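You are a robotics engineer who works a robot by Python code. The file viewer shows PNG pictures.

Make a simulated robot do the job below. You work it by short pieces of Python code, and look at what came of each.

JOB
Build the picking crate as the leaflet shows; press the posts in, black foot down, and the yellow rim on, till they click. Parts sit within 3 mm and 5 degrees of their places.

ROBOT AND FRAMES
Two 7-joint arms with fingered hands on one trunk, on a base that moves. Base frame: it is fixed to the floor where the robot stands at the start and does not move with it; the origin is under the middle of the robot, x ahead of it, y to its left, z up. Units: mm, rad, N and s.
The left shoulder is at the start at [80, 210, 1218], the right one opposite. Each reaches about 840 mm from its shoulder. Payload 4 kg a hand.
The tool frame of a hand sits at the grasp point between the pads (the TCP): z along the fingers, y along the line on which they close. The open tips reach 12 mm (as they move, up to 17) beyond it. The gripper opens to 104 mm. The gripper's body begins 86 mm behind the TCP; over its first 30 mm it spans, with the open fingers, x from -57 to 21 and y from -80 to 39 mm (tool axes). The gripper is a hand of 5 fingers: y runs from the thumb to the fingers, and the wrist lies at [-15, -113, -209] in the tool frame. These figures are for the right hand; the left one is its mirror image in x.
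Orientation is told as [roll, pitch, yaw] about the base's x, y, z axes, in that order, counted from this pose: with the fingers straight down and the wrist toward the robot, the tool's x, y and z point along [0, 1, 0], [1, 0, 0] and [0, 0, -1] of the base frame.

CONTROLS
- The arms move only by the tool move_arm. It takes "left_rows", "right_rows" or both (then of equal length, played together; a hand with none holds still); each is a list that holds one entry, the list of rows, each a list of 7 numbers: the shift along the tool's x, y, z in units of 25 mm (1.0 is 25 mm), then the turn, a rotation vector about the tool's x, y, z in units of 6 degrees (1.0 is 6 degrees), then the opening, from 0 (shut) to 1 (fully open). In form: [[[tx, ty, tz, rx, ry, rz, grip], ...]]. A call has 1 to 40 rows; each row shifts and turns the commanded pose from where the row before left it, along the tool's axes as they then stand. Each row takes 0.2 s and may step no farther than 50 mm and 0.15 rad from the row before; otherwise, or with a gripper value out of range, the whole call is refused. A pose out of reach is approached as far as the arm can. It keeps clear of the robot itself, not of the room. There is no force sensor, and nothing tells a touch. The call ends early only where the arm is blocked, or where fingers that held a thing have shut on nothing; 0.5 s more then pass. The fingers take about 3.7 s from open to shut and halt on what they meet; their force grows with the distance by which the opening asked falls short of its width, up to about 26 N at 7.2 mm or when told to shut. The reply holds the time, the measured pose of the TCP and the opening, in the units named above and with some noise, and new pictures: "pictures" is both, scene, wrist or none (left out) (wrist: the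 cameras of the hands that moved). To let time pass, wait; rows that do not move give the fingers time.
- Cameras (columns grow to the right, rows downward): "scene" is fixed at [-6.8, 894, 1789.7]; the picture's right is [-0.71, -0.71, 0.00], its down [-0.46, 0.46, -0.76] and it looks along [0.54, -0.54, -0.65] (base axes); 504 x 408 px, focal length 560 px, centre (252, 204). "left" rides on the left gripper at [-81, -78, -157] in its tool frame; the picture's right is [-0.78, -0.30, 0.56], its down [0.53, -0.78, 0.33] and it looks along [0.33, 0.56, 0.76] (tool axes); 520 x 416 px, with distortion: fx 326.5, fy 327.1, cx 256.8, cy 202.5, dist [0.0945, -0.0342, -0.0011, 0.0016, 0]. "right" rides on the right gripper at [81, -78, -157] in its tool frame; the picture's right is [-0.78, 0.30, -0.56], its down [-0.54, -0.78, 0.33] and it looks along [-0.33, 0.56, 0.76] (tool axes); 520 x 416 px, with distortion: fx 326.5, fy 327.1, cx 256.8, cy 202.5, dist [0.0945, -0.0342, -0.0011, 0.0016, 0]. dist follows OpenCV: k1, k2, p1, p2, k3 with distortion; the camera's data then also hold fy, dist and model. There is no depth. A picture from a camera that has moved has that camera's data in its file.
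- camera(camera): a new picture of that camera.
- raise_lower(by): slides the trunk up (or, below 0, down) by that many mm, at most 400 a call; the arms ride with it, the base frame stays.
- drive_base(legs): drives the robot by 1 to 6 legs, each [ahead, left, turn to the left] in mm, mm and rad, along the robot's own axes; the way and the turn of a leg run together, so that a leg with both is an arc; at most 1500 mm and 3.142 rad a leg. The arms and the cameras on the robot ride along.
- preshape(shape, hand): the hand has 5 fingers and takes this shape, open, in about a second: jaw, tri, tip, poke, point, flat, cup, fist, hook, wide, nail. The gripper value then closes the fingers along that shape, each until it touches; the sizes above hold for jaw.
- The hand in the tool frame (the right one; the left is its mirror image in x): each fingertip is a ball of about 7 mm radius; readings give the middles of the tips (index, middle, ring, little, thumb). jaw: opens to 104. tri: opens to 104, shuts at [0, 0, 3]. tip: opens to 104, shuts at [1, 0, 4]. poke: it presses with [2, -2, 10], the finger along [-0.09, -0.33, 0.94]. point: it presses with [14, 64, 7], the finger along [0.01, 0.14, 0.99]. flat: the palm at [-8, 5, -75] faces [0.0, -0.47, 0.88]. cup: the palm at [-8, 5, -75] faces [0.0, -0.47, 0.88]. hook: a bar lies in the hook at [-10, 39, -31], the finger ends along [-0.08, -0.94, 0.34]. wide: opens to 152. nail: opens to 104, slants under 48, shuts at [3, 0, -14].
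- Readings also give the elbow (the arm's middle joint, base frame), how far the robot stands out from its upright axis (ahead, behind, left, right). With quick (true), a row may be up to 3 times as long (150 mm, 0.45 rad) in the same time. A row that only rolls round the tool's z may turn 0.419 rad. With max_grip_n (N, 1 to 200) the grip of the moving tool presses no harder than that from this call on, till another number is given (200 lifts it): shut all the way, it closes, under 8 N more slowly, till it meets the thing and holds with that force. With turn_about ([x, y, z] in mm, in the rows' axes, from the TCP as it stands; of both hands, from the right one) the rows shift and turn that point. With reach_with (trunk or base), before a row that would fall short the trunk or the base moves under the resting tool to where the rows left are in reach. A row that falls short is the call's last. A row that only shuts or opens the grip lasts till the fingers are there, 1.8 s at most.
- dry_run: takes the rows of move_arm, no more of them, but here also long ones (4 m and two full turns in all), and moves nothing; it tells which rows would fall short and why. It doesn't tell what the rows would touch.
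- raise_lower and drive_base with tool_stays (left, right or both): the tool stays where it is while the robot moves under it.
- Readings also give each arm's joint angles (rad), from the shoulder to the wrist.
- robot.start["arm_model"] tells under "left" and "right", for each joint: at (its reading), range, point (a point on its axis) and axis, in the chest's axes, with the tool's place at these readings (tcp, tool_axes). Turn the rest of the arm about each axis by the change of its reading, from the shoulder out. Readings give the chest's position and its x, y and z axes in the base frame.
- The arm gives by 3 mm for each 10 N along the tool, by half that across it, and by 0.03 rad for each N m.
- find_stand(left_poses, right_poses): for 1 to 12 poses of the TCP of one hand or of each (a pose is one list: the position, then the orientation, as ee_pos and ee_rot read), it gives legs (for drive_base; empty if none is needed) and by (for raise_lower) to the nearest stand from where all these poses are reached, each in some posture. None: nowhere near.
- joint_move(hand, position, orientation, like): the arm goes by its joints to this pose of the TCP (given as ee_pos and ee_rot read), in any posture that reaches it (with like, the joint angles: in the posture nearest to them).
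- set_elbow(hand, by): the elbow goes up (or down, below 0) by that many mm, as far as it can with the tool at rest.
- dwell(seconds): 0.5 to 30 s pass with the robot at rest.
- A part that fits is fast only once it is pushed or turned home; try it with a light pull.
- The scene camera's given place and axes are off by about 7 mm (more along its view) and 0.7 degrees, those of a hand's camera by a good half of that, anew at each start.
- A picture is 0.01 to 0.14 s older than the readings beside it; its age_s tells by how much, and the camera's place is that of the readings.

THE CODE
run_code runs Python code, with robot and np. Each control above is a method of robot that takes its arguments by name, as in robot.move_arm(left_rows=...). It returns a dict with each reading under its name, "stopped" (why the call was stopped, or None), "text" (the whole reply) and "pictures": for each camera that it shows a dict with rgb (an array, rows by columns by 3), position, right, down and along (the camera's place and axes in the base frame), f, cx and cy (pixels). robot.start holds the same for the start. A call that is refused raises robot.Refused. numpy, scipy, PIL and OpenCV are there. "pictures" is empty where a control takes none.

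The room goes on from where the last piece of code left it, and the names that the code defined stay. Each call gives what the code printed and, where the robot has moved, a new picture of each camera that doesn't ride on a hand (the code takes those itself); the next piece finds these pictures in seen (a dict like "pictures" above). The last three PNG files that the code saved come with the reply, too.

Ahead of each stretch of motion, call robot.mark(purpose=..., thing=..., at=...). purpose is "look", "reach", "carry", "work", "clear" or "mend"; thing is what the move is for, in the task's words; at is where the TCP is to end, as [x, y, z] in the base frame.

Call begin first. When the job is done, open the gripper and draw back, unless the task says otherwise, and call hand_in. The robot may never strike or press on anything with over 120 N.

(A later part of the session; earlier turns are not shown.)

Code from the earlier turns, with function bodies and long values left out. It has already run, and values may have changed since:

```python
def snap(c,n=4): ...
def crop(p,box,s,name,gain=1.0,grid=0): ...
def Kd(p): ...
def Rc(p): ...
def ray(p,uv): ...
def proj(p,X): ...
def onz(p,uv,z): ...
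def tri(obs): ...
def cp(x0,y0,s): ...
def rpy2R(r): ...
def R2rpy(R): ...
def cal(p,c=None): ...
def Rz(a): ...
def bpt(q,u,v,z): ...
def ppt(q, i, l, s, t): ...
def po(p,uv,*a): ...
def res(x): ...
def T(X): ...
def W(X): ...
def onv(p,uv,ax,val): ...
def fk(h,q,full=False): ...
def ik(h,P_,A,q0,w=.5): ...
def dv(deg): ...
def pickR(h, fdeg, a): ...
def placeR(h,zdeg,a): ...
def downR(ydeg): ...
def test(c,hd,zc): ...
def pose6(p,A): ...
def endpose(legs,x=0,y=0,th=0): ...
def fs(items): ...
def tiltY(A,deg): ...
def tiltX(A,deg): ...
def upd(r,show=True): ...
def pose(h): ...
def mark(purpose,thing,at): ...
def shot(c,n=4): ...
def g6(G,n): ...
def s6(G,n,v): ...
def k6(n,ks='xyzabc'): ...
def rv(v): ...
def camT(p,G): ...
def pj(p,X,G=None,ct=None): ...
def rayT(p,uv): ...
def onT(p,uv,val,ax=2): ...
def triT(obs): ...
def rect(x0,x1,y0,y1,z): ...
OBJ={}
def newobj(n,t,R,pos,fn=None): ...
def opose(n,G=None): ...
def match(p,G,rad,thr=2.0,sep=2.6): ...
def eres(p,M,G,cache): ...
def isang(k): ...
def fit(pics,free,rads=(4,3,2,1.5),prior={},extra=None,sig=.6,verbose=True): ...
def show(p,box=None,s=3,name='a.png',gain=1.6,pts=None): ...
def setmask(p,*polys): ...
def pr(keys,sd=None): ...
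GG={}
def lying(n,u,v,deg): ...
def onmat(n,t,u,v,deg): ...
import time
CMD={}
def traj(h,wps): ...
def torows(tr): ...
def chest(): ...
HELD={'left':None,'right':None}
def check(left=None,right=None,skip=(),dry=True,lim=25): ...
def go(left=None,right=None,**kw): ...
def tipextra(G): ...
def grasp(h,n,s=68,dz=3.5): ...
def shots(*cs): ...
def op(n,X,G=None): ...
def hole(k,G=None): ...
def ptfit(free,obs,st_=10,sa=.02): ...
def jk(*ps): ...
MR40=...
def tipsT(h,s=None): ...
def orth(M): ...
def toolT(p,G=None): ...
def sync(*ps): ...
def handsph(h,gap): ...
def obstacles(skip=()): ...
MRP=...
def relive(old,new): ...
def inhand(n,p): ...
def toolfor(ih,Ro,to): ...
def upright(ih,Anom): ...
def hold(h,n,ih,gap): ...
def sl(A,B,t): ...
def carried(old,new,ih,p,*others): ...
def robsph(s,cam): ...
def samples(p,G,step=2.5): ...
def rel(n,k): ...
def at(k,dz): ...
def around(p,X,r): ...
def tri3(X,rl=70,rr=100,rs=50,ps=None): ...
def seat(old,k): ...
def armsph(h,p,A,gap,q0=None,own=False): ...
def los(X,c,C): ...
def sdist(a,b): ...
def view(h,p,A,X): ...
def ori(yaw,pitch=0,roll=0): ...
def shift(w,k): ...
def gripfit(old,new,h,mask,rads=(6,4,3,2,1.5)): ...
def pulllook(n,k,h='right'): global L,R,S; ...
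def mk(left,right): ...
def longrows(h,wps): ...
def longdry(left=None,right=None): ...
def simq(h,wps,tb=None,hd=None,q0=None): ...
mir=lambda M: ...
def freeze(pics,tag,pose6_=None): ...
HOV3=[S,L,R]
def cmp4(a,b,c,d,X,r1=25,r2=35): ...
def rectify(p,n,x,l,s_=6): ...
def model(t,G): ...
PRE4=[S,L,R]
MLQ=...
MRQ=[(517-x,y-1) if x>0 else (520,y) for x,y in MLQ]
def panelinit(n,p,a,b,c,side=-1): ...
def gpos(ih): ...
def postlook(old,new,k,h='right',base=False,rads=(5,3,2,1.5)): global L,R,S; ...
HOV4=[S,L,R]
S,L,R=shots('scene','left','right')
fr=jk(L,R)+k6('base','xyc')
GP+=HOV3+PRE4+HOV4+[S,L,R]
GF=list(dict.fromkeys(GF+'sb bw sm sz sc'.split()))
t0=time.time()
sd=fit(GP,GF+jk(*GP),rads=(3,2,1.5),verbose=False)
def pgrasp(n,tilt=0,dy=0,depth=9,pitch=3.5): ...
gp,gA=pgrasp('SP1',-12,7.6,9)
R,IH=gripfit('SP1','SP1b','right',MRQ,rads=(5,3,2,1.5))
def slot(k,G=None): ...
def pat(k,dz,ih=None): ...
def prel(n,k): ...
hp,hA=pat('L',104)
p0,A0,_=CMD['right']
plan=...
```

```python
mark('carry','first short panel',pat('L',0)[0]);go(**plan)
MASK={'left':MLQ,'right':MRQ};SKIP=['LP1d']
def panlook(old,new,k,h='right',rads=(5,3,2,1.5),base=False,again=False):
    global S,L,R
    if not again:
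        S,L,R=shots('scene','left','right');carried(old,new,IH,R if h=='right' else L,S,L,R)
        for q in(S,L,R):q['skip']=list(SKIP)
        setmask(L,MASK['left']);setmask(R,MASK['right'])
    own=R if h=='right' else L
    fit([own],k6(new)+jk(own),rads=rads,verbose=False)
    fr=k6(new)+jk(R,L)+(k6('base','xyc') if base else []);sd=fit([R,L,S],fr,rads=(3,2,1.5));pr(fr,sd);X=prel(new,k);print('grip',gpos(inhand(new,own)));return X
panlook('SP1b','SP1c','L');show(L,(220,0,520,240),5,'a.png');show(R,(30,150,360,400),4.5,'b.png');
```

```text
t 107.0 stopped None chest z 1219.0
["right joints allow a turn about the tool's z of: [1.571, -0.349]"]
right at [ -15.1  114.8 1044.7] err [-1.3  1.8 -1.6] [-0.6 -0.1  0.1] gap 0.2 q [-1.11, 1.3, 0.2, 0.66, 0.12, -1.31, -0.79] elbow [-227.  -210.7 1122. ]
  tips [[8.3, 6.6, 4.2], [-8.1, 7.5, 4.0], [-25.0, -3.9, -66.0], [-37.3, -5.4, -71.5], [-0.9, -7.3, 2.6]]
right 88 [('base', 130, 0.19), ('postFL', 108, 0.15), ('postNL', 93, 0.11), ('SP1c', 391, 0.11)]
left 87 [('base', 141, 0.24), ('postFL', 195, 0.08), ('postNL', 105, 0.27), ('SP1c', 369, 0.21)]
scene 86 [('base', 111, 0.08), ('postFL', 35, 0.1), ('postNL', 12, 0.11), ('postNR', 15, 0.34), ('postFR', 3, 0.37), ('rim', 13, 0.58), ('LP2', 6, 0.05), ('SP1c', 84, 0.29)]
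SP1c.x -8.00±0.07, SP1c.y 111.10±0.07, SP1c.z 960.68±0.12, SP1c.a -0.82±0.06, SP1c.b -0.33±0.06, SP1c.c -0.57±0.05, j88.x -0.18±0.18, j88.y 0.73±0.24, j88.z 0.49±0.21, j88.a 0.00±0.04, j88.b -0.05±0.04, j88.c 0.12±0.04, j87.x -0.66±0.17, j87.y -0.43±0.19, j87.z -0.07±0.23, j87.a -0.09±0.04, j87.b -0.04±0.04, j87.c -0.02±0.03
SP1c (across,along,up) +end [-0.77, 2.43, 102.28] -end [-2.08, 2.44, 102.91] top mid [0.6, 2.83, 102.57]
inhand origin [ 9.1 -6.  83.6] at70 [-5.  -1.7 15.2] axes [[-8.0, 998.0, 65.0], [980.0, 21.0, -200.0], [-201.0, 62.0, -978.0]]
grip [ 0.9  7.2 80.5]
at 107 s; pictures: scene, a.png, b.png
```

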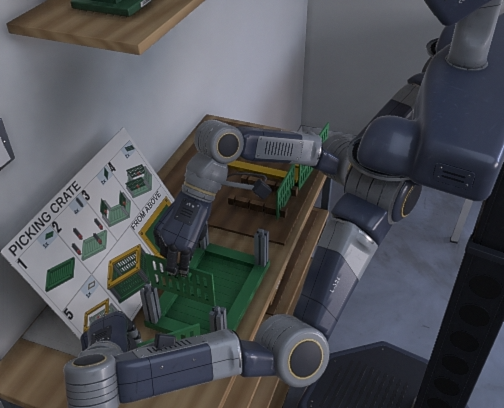

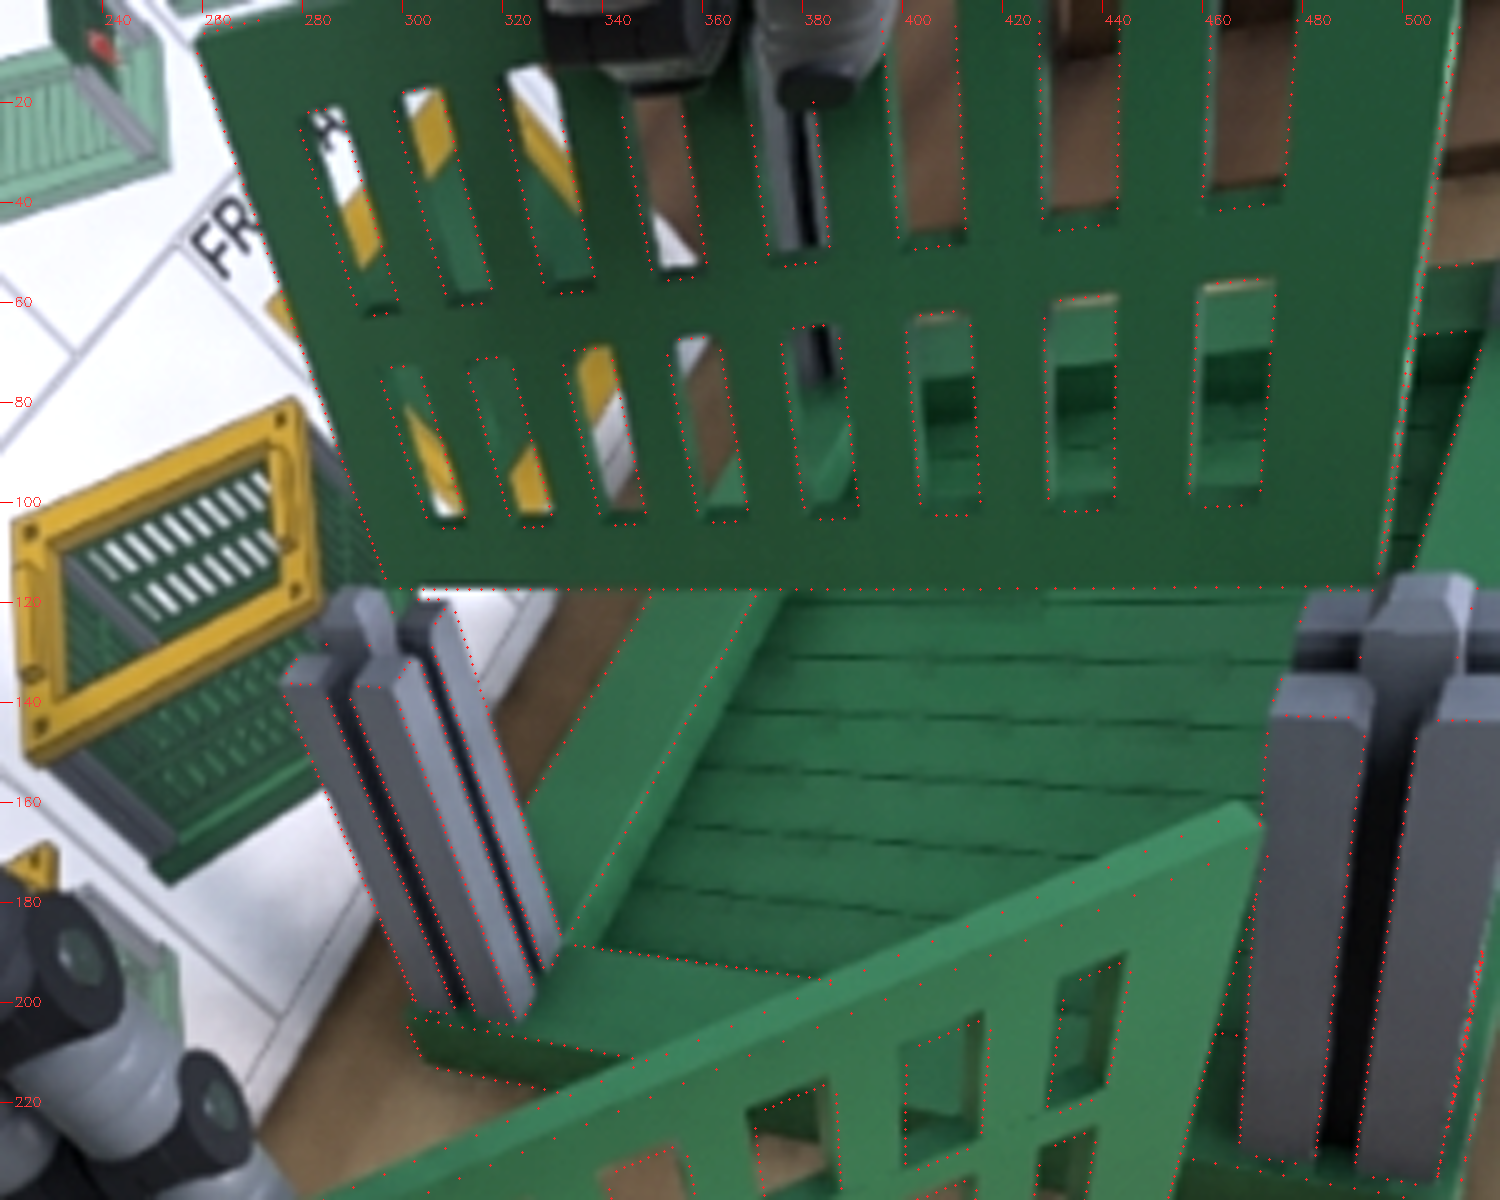

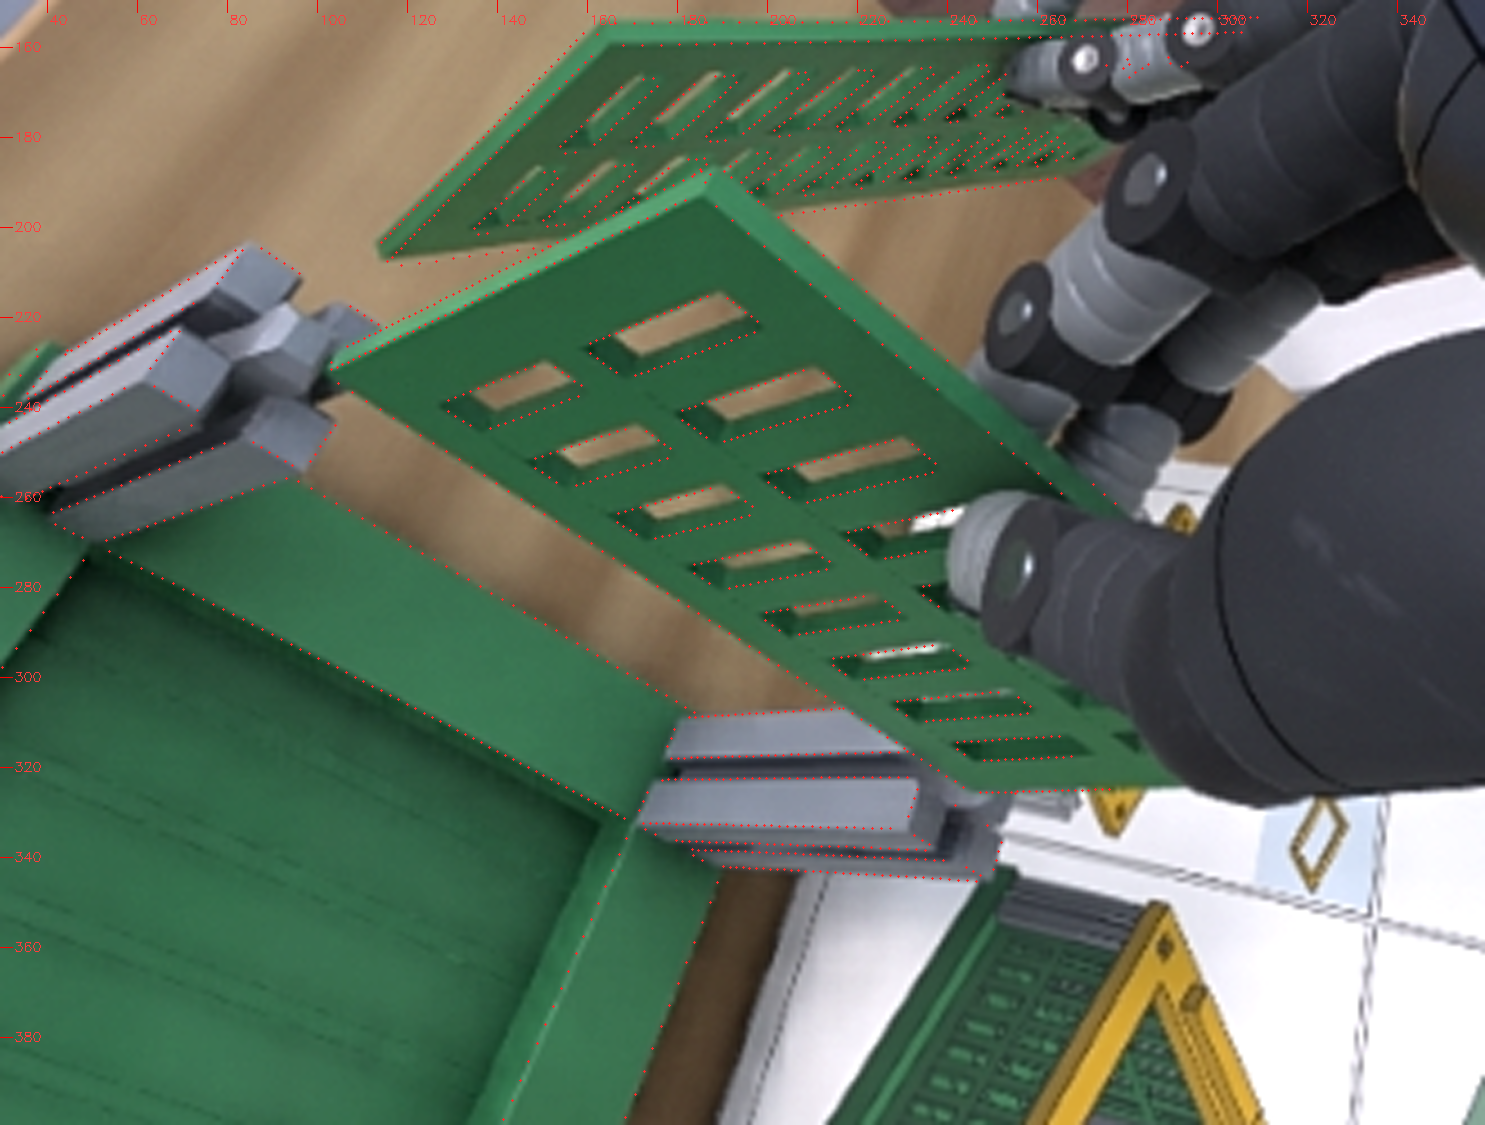

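```python
IH=inhand('SP1c',R);sync(R)
go(right=[(2,*pat('L',100),0),(4,*pat('L',94),0)])
X=panlook('SP1c','SP1d','L')
if np.abs(X[:2,:2]).max()<2:
    IH=inhand('SP1d',R);sync(R)
    go(right=[(1,*pat('L',92.5),0),(4,*pat('L',83),0)])
    X=panlook('SP1d','SP1e','L')
show(L,(220,0,520,240),4,'a.png');show(R,(30,150,360,400),4,'b.png');
```

```text
inhand origin [ 9.1 -6.  83.6] at70 [-5.  -1.7 15.2] axes [[-8.0, 998.0, 65.0], [980.0, 21.0, -200.0], [-201.0, 62.0, -978.0]]
sync right [-2.5  0.7 -1.8] [-0.5  0.   0.1]
t 108.3 stopped None chest z 1219.0
["right joints allow a turn about the tool's z of: [1.571, -0.349]"]
right at [ -12.5  113.2 1035.5] err [ 1.   0.1 -0.5] [-0.2  0.3 -0.1] gap 0.2 q [-1.1, 1.28, 0.21, 0.67, 0.14, -1.29, -0.81] elbow [-229.1 -213.9 1113.6]
  tips [[8.3, 6.6, 4.2], [-8.1, 7.5, 4.0], [-25.0, -3.9, -66.0], [-37.3, -5.4, -71.5], [-0.9, -7.3, 2.6]]
right 91 [('base', 131, 0.17), ('postFL', 110, 0.22), ('postNL', 89, 0.13), ('SP1d', 377, 0.13)]
left 90 [('base', 132, 0.24), ('postFL', 188, 0.08), ('postNL', 103, 0.22), ('SP1d', 376, 0.24)]
scene 89 [('base', 109, 0.09), ('postFL', 33, 0.11), ('postNL', 12, 0.14), ('postNR', 16, 0.29), ('postFR', 5, 0.17), ('rim', 4, 0.36), ('LP2', 5, 0.06), ('SP1d', 78, 0.25)]
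SP1d.x -6.04±0.07, SP1d.y 112.06±0.07, SP1d.z 952.55±0.12, SP1d.a 0.00±0.06, SP1d.b 0.01±0.06, SP1d.c 0.00±0.05, j91.x 0.49±0.18, j91.y 0.32±0.23, j91.z 1.03±0.21, j91.a 0.02±0.04, j91.b 0.01±0.04, j91.c 0.02±0.04, j90.x -0.67±0.17, j90.y -0.43±0.19, j90.z 0.06±0.23, j90.a -0.07±0.04, j90.b -0.05±0.04, j90.c -0.01±0.03
SP1d (across,along,up) +end [-0.43, 0.48, 94.82] -end [-0.5, 0.48, 94.11] top mid [-0.19, 0.02, 94.46]
inhand origin [ 9.1 -6.1 83.5] at70 [-5.  -1.7 15.1] axes [[-8.0, 998.0, 65.0], [980.0, 21.0, -200.0], [-201.0, 63.0, -978.0]]
grip [ 0.9  7.2 80.4]
inhand origin [ 9.1 -6.1 83.5] at70 [-5.  -1.7 15.1] axes [[-8.0, 998.0, 65.0], [980.0, 21.0, -200.0], [-201.0, 63.0, -978.0]]
sync right [-0.  -0.2  0.4] [-0.2  0.3 -0. ]
t 109.5 stopped None chest z 1219.0
["right joints allow a turn about the tool's z of: [1.571, -0.349]"]
right at [ -13.1  113.1 1025.7] err [ 0.4 -0.1  0.8] [ 0.  -0.2 -0.2] gap 0.2 q [-1.1, 1.25, 0.21, 0.68, 0.15, -1.27, -0.82] elbow [-232.1 -216.2 1106. ]
  tips [[8.3, 6.6, 4.2], [-8.1, 7.5, 4.0], [-25.0, -3.9, -66.0], [-37.3, -5.4, -71.5], [-0.9, -7.3, 2.6]]
right 94 [('base', 136, 0.17), ('postFL', 113, 0.24), ('postNL', 98, 0.13), ('SP1e', 365, 0.13)]
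left 93 [('base', 127, 0.23), ('postFL', 181, 0.09), ('postNL', 106, 0.27), ('SP1e', 411, 0.2)]
scene 92 [('base', 108, 0.09), ('postFL', 31, 0.14), ('postNL', 12, 0.11), ('postNR', 16, 0.34), ('postFR', 2, 0.3), ('LP2', 4, 0.07), ('SP1e', 78, 0.29)]
SP1e.x -4.93±0.06, SP1e.y 112.41±0.06, SP1e.z 941.26±0.12, SP1e.a -0.03±0.06, SP1e.b -0.01±0.06, SP1e.c 0.08±0.05, j94.x 0.51±0.17, j94.y 0.78±0.22, j94.z 1.00±0.20, j94.a -0.02±0.04, j94.b -0.01±0.04, j94.c 0.07±0.04, j93.x -0.63±0.17, j93.y -0.42±0.19, j93.z 0.17±0.22, j93.a -0.07±0.04, j93.b -0.04±0.04, j93.c -0.02±0.03
SP1e (across,along,up) +end [-0.11, -0.63, 83.05] -end [-0.13, -0.63, 83.3] top mid [-0.06, -0.47, 83.17]
inhand origin [ 9.1 -6.1 83.5] at70 [-5.  -1.7 15.1] axes [[-8.0, 998.0, 66.0], [980.0, 21.0, -200.0], [-201.0, 63.0, -978.0]]
grip [ 0.9  7.2 80.4]
at 109 s; pictures: scene, a.png, b.png
```

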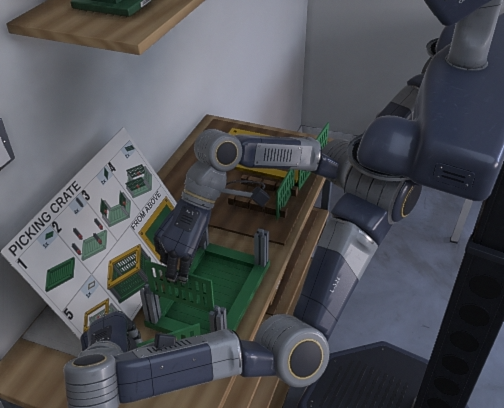

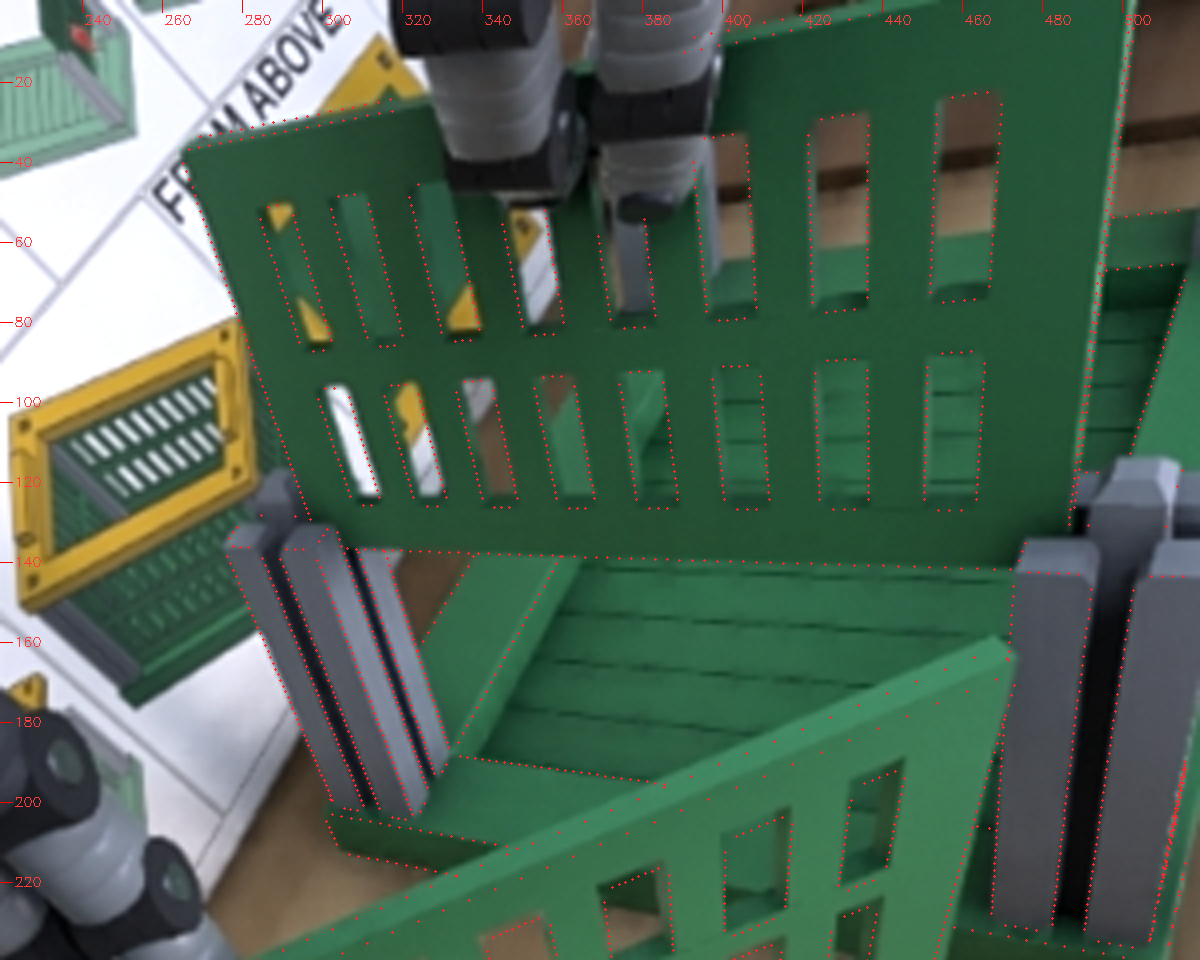

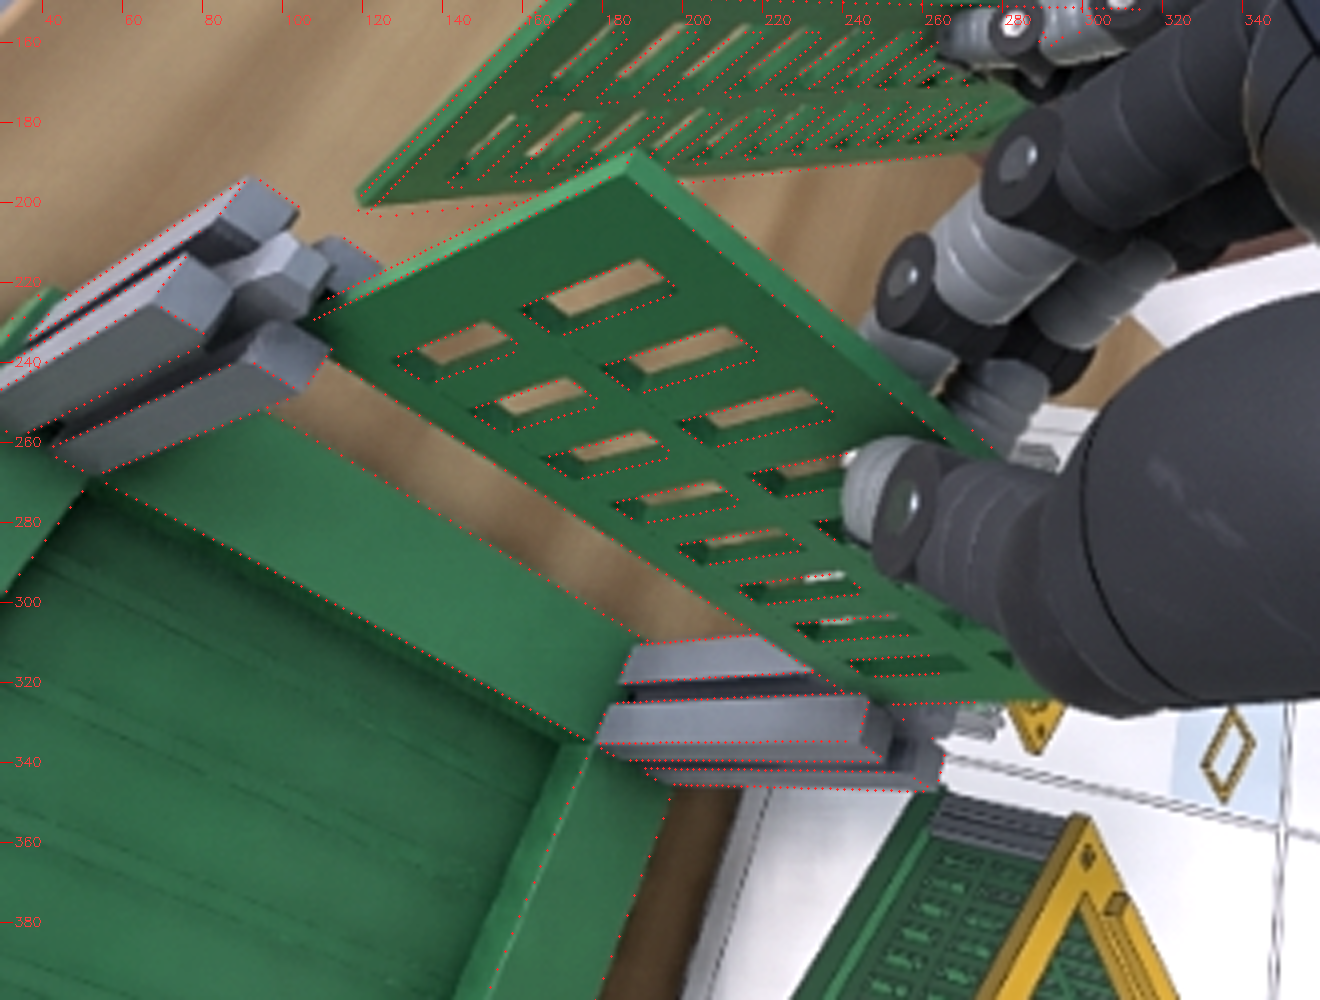

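```python
IH=inhand('SP1e',R);sync(R)
plan=dict(right=[(2,*pat('L',66),0),(6,*pat('L',10),0),(8,*pat('L',-.5),0)])
check(**plan,skip=['LP1d','SP1e'],dry=False);go(**plan)
X=panlook('SP1e','SP1f','L',base=True);show(L,(220,0,520,260),4,'a.png');show(R,(30,100,400,400),3.5,'b.png');
```

```text
inhand origin [ 9.1 -6.1 83.5] at70 [-5.  -1.7 15.1] axes [[-8.0, 998.0, 66.0], [980.0, 21.0, -200.0], [-201.0, 63.0, -978.0]]
sync right [ 0.5 -0.1  0.2] [-0.  -0.1 -0. ]
right ikerr 0.0 reach 561 q [-1.1  1.1  0.2  0.6  0.2 -1.1 -0.9] elbow [-237.7 -228.3 1074.9] {'postFL*': (-2.0, 'held', 0), 'postNL*': (-2.0, 'held', 0), 'base*': (-1.2, 'held', 8), 'table*': (13.3, 'held', 8)}
arms (41, 'held', 'finger', 8)
t 111.5 stopped None chest z 1217.8
["right joints allow a turn about the tool's z of: [1.745, -0.349]"]
right at [-12.4 114.3 941.6] err [1.1 1.1 0.2] [ 0.4  0.  -0.3] gap 0.2 q [-1.11, 1.13, 0.26, 0.62, 0.16, -1.1, -0.9] elbow [-242.9 -227.1 1070.3]
  tips [[8.3, 6.6, 4.2], [-8.1, 7.5, 4.0], [-25.0, -3.9, -66.0], [-37.3, -5.4, -71.5], [-0.9, -7.3, 2.6]]
right 97 [('base', 113, 0.35), ('postFL', 82, 0.21), ('postNL', 256, 0.1), ('SP1f', 268, 0.13)]
left 96 [('base', 117, 0.14), ('postFL', 114, 0.11), ('postNL', 90, 0.24), ('SP1f', 184, 0.21)]
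scene 95 [('base', 85, 0.11), ('postFL', 28, 0.13), ('postNL', 9, 0.2), ('postNR', 11, 0.27), ('rim', 88, 0.14), ('LP2', 5, 0.04), ('SP1f', 49, 0.28)]
SP1f.x -4.48±0.20, SP1f.y 113.31±0.23, SP1f.z 858.32±0.11, SP1f.a -0.36±0.09, SP1f.b -0.19±0.09, SP1f.c -0.22±0.09, j97.x 0.53±0.19, j97.y 0.67±0.28, j97.z 0.36±0.15, j97.a -0.00±0.05, j97.b -0.03±0.03, j97.c -0.00±0.06, j96.x -0.45±0.33, j96.y -0.67±0.25, j96.z 0.17±0.22, j96.a -0.04±0.03, j96.b -0.01±0.04, j96.c -0.03±0.06, base.x -4.97±0.17, base.y -2.43±0.21, base.c -0.11±0.05
SP1f (across,along,up) +end [0.86, -0.26, 0.12] -end [0.73, -0.26, 0.34] top mid [0.63, -0.11, 0.23]
inhand origin [ 9.  -6.8 83.1] at70 [-4.9 -1.9 14.6] axes [[-11.0, 997.0, 72.0], [980.0, 25.0, -197.0], [-198.0, 69.0, -978.0]]
grip [ 1.1  7.  80.1]
at 111 s; pictures: scene, a.png, b.png
```

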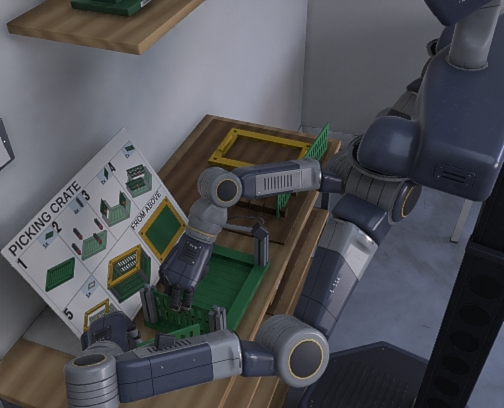

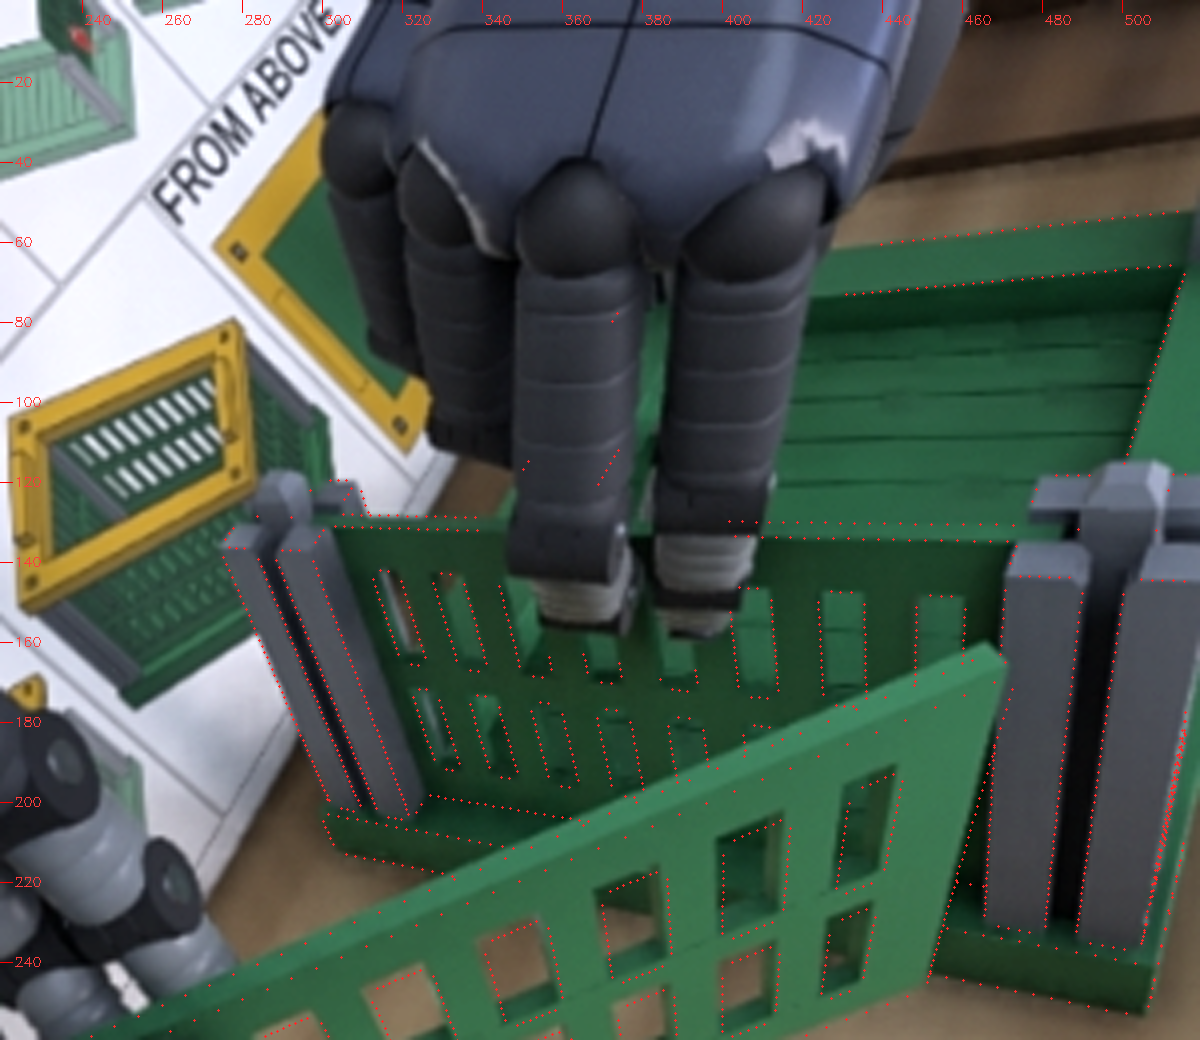

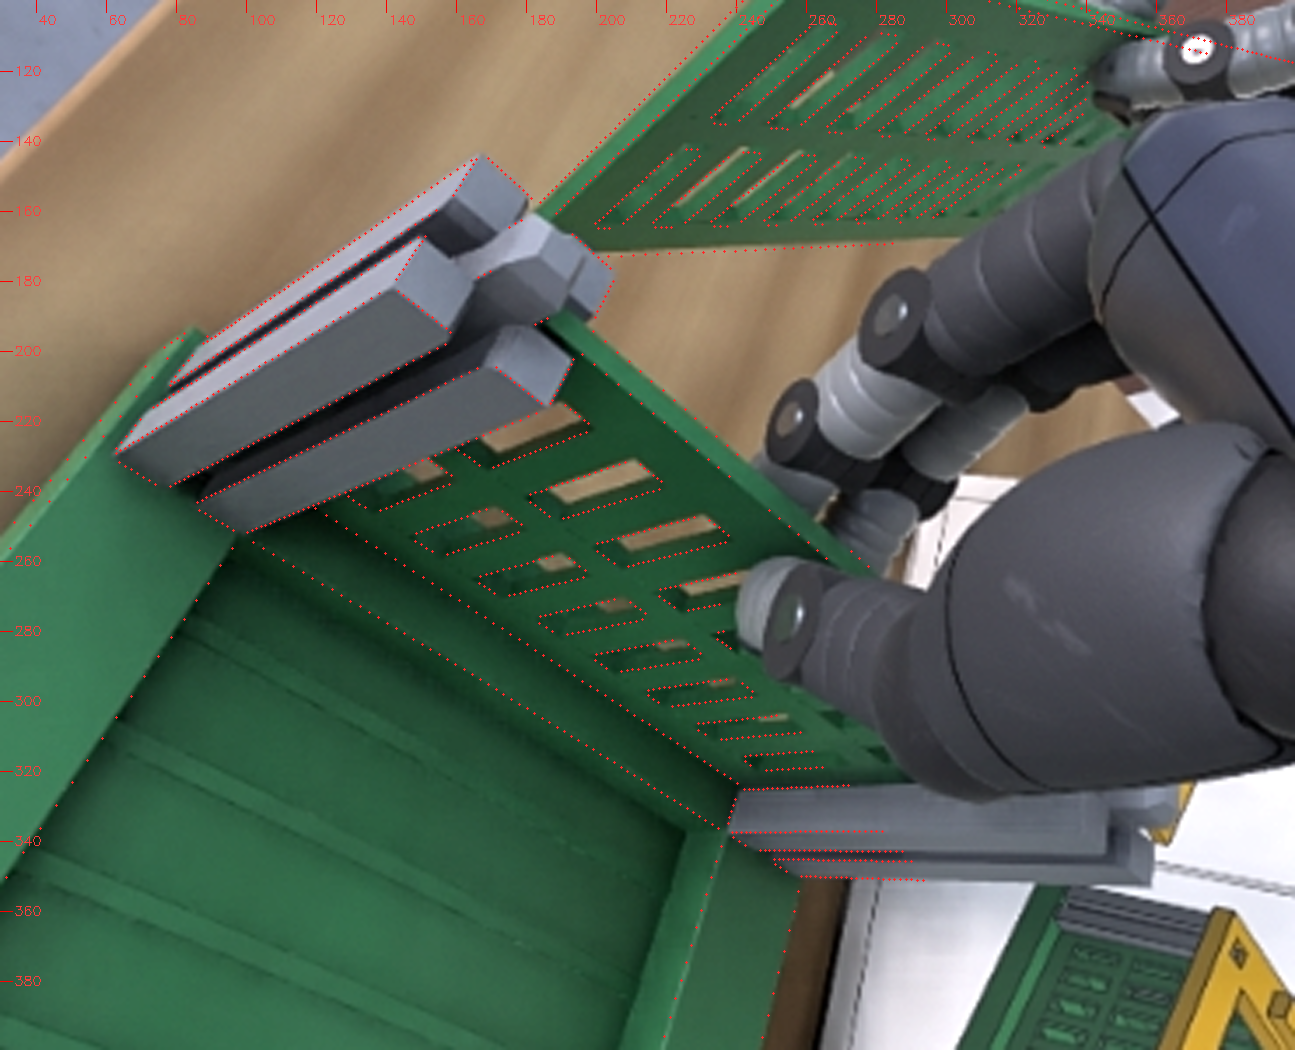

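```python
def pseat(old,k):
    n='panel'+k;newobj(n,OBJ[old]['t'],np.eye(3),None,lambda G:slot(k,G));relive(old,n);SKIP.append(n)
pseat('SP1f','L');HELD['right']=None
gp,gA=pgrasp('SP2',-12,7.6,9);p0,A0,_=CMD['right']
plan=dict(right=[(1,p0,A0,.18),(3,p0+[0,-4,32],A0,.2),(9,[-15,-130,1015],sl(A0,gA,.45),.2),(14,gp+[6,15,55],sl(A0,gA,.9),.2),(16,gp+[0,0,30],gA,.2)])
check(**plan,lim=50,skip=['LP1d'])
pA=Rz(np.pi/2)@gA;pp=np.array([-14,-117,1045.])
ext=[(19,gp,gA,.2),(22,gp+[0,0,35],gA,0),(26,gp+[25,15,135],sl(gA,pA,.1),0),(35,pp+[0,-20,20],sl(gA,pA,.9),0),(38,pp,pA,0),(44,pp-[0,0,104],pA,0)]
[print(x) for x in simq('right',plan['right']+ext)[-7:]];longdry(right=plan['right']+ext)
```

```text
right ikerr 0.0 reach 561 q [-1.2  0.3  0.5  2.1 -0.6 -1.8  0.1] elbow [-359.9 -371.9  927.9] {'postFL': (27.3, 'finger', 0), 'postNL': (39.1, 'finger', 0), 'panelL': (-2.9, 'thumb', 0), 'SP2': (18.1, 'thumb', 17)}
arms (38, 'held', 'finger', 1)
every row is in reach
right fingertips at the last pose, as now bent (base frame): [[723.0, 63.0, 955.0], [729.0, 48.0, 958.0], [716.0, 40.0, 1030.0], [718.0, 29.0, 1037.0], [713.0, 50.0, 957.0]]
(16, [-1.22, 0.32, 0.55, 2.15, -0.64, -1.76, 0.08], np.float64(0.0), [-360.0, -372.0, 928.0])
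(19, [-1.25, 0.21, 0.57, 2.12, -0.59, -1.67, 0.19], np.float64(0.0), [-377.0, -400.0, 921.0])
(22, [-1.24, 0.34, 0.57, 2.15, -0.66, -1.76, 0.06], np.float64(0.0), [-358.0, -365.0, 930.0])
(26, [-1.22, 0.85, 0.64, 2.09, -0.85, -1.87, -0.45], np.float64(0.0), [-297.0, -250.0, 1008.0])
(35, [-1.32, 1.2, 0.99, 1.64, -0.4, -1.88, -1.38], np.float64(0.0), [-299.0, -184.0, 1099.0])
(38, [-1.33, 1.24, 1.09, 1.54, -0.41, -1.86, -1.55], np.float64(0.0), [-301.0, -178.0, 1111.0])
(44, [-1.41, 1.1, 1.34, 1.51, -0.34, -1.64, -1.7], np.float64(0.0), [-328.0, -186.0, 1078.0])
every row is in reach
right fingertips at the last pose, as now bent (base frame): [[667.0, 275.0, 934.0], [681.0, 281.0, 937.0], [689.0, 268.0, 1008.0], [700.0, 270.0, 1016.0], [680.0, 265.0, 936.0]]
at 111 s; pictures: scene
```

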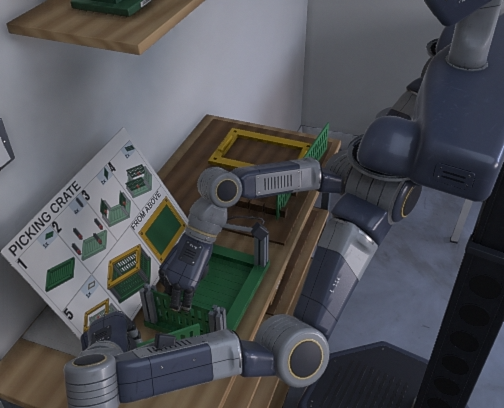

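```python
mark('clear','first short panel',plan['right'][1][1]);go(right=plan['right'][:2])
mark('reach','second short panel',gp);go(right=shift(plan['right'],3))
S,L,R=shots('scene','left','right');setmask(L,MLQ);setmask(R,MR40,MRP,MRQ)
for q in(S,L,R):q['skip']=list(SKIP)
fr=jk(L,R)+k6('base','xyc');sd=fit([S,L,R],fr,rads=(5,4,3,2,1.5));pr(fr,sd);sync(R)
def good(p,n,lim=.25,cnt=80):
    return any(m['n']==n and len(r)>cnt and np.median(abs(r))<lim for m,r in zip(p['_M'],eres(p,p['_M'],GG,{})))
assert good(R,'SP2')
plan=dict(right=[(2,gp+[0,0,12],gA,.18),(4,gp,gA,.15),(5,gp,gA,0)])
go(**plan,max_grip_n=12)
R,IH=gripfit('SP2','SP2b','right',MRQ,rads=(5,3,2,1.5));print(gpos(IH));show(R,name='b.png',s=2);show(L,name='a.png',s=2)
hold('right','SP2b',IH,2);hp,hA=pat('R',104);p0,A0,_=CMD['right']
plan=dict(right=[(3,p0+[0,0,35],A0,0),(7,p0+[25,20,135],sl(A0,hA,.1),0),(17,hp+[0,-15,20],sl(A0,hA,.95),0),(19,hp,hA,0)])
check(**plan,skip=['LP1d','SP2b'],lim=45)
```

```text
t 113.4 stopped None chest z 1217.7
["right joints allow a turn about the tool's z of: [1.745, -0.349]"]
right at [-12.4 108.1 972.8] err [ 1.1 -1.1 -0.6] [ 0.2  0.1 -0.1] gap 19.8 q [-1.11, 1.15, 0.24, 0.7, 0.15, -1.19, -0.87] elbow [-241.3 -227.5 1075.6]
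  tips [[9.6, 17.5, 3.5], [-7.6, 17.9, 4.5], [-24.8, -7.1, -55.7], [-36.2, -8.1, -62.1], [0.6, -17.5, 2.9]]
t 117.1 stopped None chest z 1218.3
["right joints allow a turn about the tool's z of: [3.316, -0.873]"]
right at [ -58.5 -333.7  960.5] err [ 0.   0.6 -3.2] [ 0.3 -0.  -0.1] gap 20.4 q [-1.09, 0.28, 0.39, 2.15, -0.61, -1.77, 0.15] elbow [-355.6 -390.7  921.6]
  tips [[9.6, 17.5, 3.5], [-7.6, 17.9, 4.5], [-24.8, -7.1, -55.7], [-36.6, -9.0, -60.8], [0.6, -17.5, 2.9]]
scene 98 [('base', 126, 0.09), ('postFL', 32, 0.12), ('postNL', 14, 0.16), ('postNR', 15, 0.17), ('postFR', 12, 0.2), ('rim', 129, 0.14), ('LP2', 13, 0.06), ('SP2', 1, 0.26)]
left 99 [('base', 183, 0.16), ('postFL', 125, 0.09), ('postNL', 95, 0.25), ('postFR', 101, 0.15)]
right 100 [('rim', 19, 0.35), ('LP2', 289, 0.11), ('SP2', 352, 0.09)]
j99.x -0.59±0.36, j99.y -0.66±0.25, j99.z 0.34±0.23, j99.a -0.02±0.03, j99.b -0.01±0.04, j99.c -0.05±0.06, j100.x 0.55±0.19, j100.y -0.06±0.14, j100.z -0.33±0.22, j100.a 0.05±0.04, j100.b -0.07±0.04, j100.c -0.01±0.02, base.x -4.98±0.15, base.y -2.28±0.21, base.c -0.09±0.06
sync right [ 1.3  0.5 -3.4] [ 0.4 -0.2 -0.2]
t 119.7 stopped None chest z 1218.2
["right joints allow a turn about the tool's z of: [3.142, -1.047]"]
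right at [ -59.7 -334.6  933.1] err [-1.1 -0.3 -0.6] [ 0.   0.5 -0.2] gap 0.2 q [-1.1, 0.19, 0.39, 2.13, -0.57, -1.71, 0.22] elbow [-369.9 -410.9  919.4]
  tips [[7.5, 6.1, 3.7], [-8.8, 6.2, 3.7], [-24.4, -7.5, -59.9], [-35.7, -7.9, -66.7], [0.3, -8.4, 2.7]]
right 101 [('rim', 25, 0.16), ('LP2', 296, 0.1)]
right 101 [('rim', 25, 0.16), ('LP2', 296, 0.1), ('SP2b', 384, 0.07)]
SP2b.x -57.94±0.17, SP2b.y -342.61±0.35, SP2b.z 849.19±0.39, SP2b.a 0.10±0.11, SP2b.b -0.84±0.08, SP2b.c -0.67±0.09, j101.x 0.86±0.26, j101.y 0.36±0.37, j101.z 1.30±0.37, j101.a -0.06±0.07, j101.b -0.03±0.04, j101.c -0.04±0.04
sync right [-0.1  0.1  0.4] [ 0.   0.3 -0.1]
inhand origin [ 9.4 -4.2 84.7] at70 [-5.2 -1.3 16.3] axes [[-1.0, 999.0, 42.0], [978.0, 10.0, -208.0], [-209.0, 41.0, -977.0]]
[ 0.8  7.8 81.5]
right ikerr 0.0 reach 405 q [-1.3  1.2  1.1  1.5 -0.4 -1.9 -1.5] elbow [-300.4 -181.  1107.8] {'table*': (5.6, 'held', 0), 'mat*': (-0.1, 'held', 0), 'rack*': (-2.0, 'held', 0), 'rim*': (23.5, 'held', 1), 'LP2*': (9.4, 'held', 0), 'LP2': (33.9, 'finger', 0), 'postNR*': (5.7, 'held', 19), 'postFR*': (5.7, 'held', 19)}
arms (157, 'arm', 'arm', 19)
every row is in reach
right fingertips at the last pose, as now bent (base frame): [[665.0, 273.0, 1041.0], [681.0, 280.0, 1045.0], [689.0, 266.0, 1110.0], [698.0, 269.0, 1118.0], [678.0, 264.0, 1043.0]]
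at 120 s; pictures: scene, b.png, a.png
```

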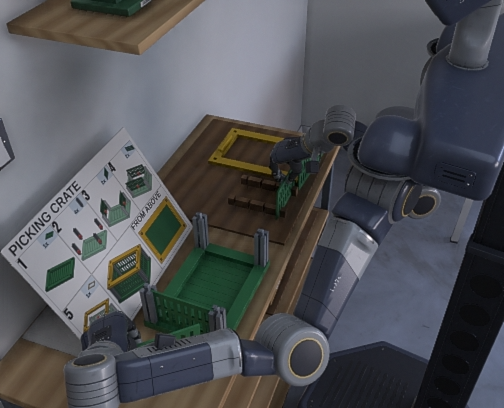

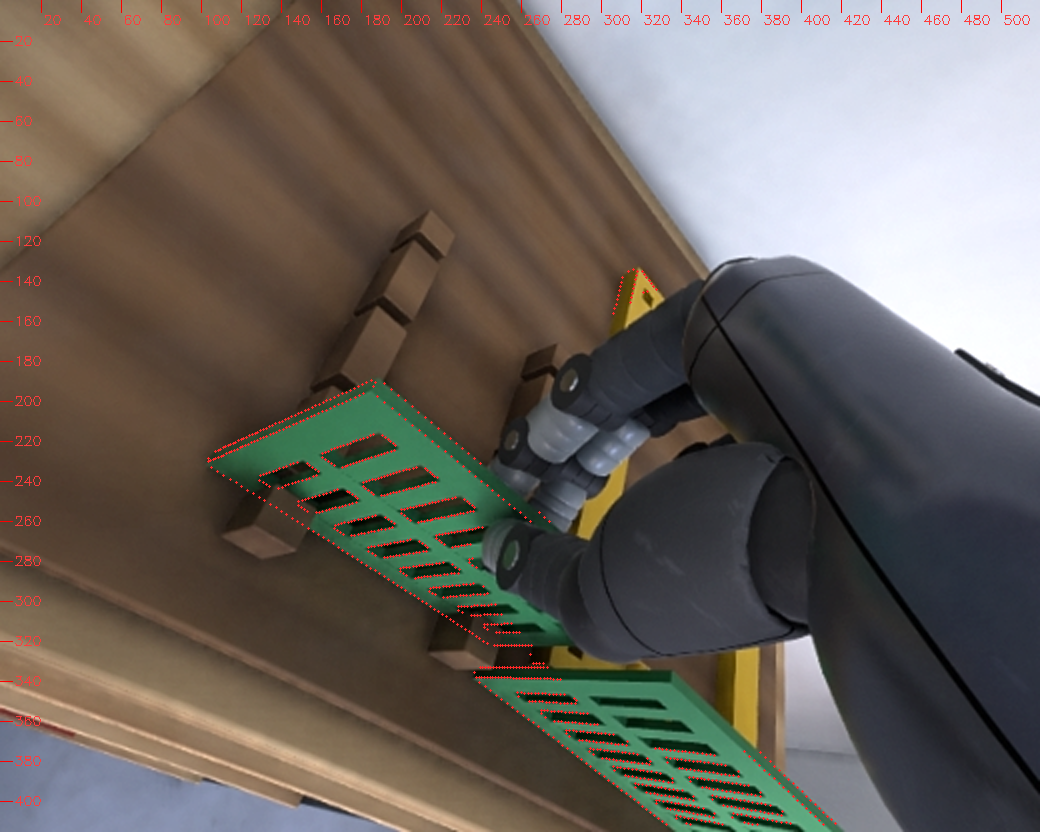

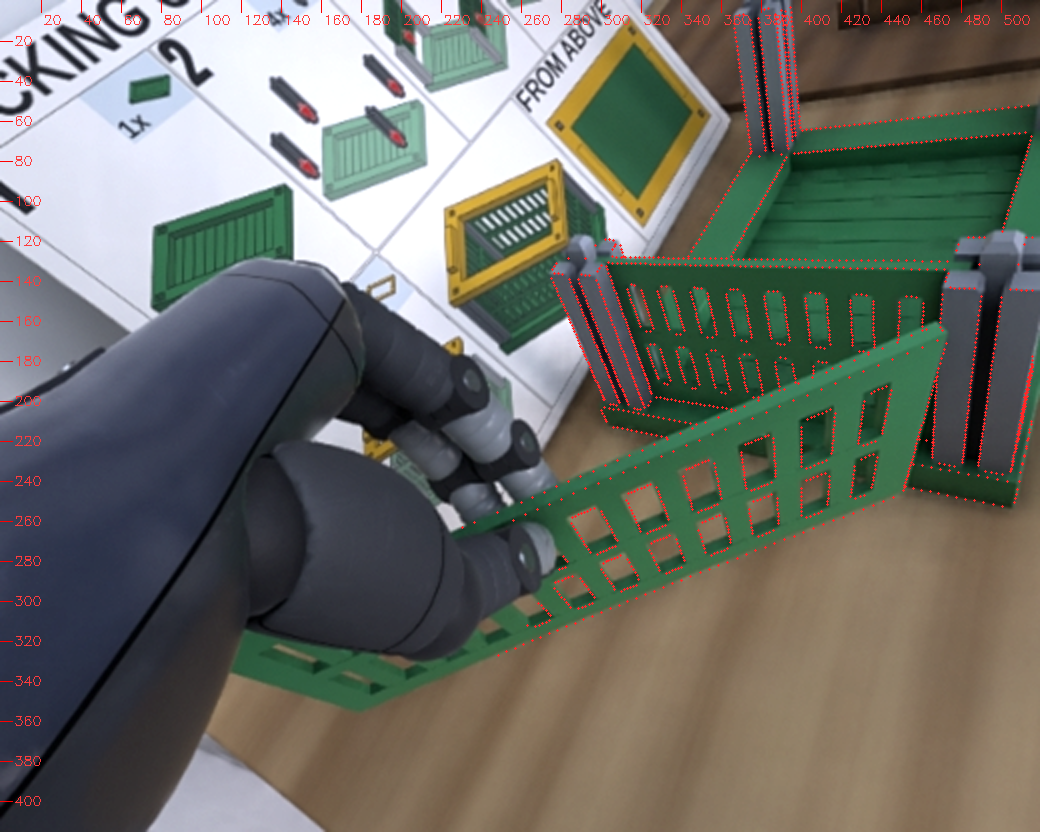

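```python
import inspect
mark('carry','second short panel',pat('R',0)[0]);r=go(**plan)
X=panlook('SP2b','SP2c','R')
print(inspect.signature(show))
show(R,(0,0,520,416),2,'a.png');show(L,(0,0,520,416),2,'b.png')
```

```text
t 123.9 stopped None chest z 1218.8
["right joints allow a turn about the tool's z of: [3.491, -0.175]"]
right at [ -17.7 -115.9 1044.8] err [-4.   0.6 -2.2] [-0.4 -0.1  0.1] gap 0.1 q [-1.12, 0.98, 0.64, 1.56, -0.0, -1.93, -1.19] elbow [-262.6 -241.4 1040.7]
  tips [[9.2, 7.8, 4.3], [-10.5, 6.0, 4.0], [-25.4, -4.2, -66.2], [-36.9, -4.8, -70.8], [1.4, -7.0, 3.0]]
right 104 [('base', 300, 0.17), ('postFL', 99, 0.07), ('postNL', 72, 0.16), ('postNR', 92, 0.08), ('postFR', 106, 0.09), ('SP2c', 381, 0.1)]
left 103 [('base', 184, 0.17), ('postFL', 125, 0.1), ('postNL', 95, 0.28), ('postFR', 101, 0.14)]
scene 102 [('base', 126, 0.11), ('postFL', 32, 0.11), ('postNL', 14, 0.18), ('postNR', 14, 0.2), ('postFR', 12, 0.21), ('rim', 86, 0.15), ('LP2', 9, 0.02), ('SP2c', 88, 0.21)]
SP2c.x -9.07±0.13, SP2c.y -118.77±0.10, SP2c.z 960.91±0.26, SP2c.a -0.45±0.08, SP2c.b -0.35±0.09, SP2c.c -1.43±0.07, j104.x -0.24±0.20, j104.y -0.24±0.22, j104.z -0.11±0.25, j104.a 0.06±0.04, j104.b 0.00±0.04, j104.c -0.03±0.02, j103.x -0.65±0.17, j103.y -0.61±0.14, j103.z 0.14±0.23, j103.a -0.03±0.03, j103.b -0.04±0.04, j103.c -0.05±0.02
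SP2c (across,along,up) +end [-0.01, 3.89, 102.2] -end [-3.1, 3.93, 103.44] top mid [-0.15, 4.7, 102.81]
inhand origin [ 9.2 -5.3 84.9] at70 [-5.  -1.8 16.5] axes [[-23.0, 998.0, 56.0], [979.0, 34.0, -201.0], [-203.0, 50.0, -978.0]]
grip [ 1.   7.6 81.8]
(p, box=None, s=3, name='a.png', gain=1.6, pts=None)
at 124 s; pictures: scene, a.png, b.png
```

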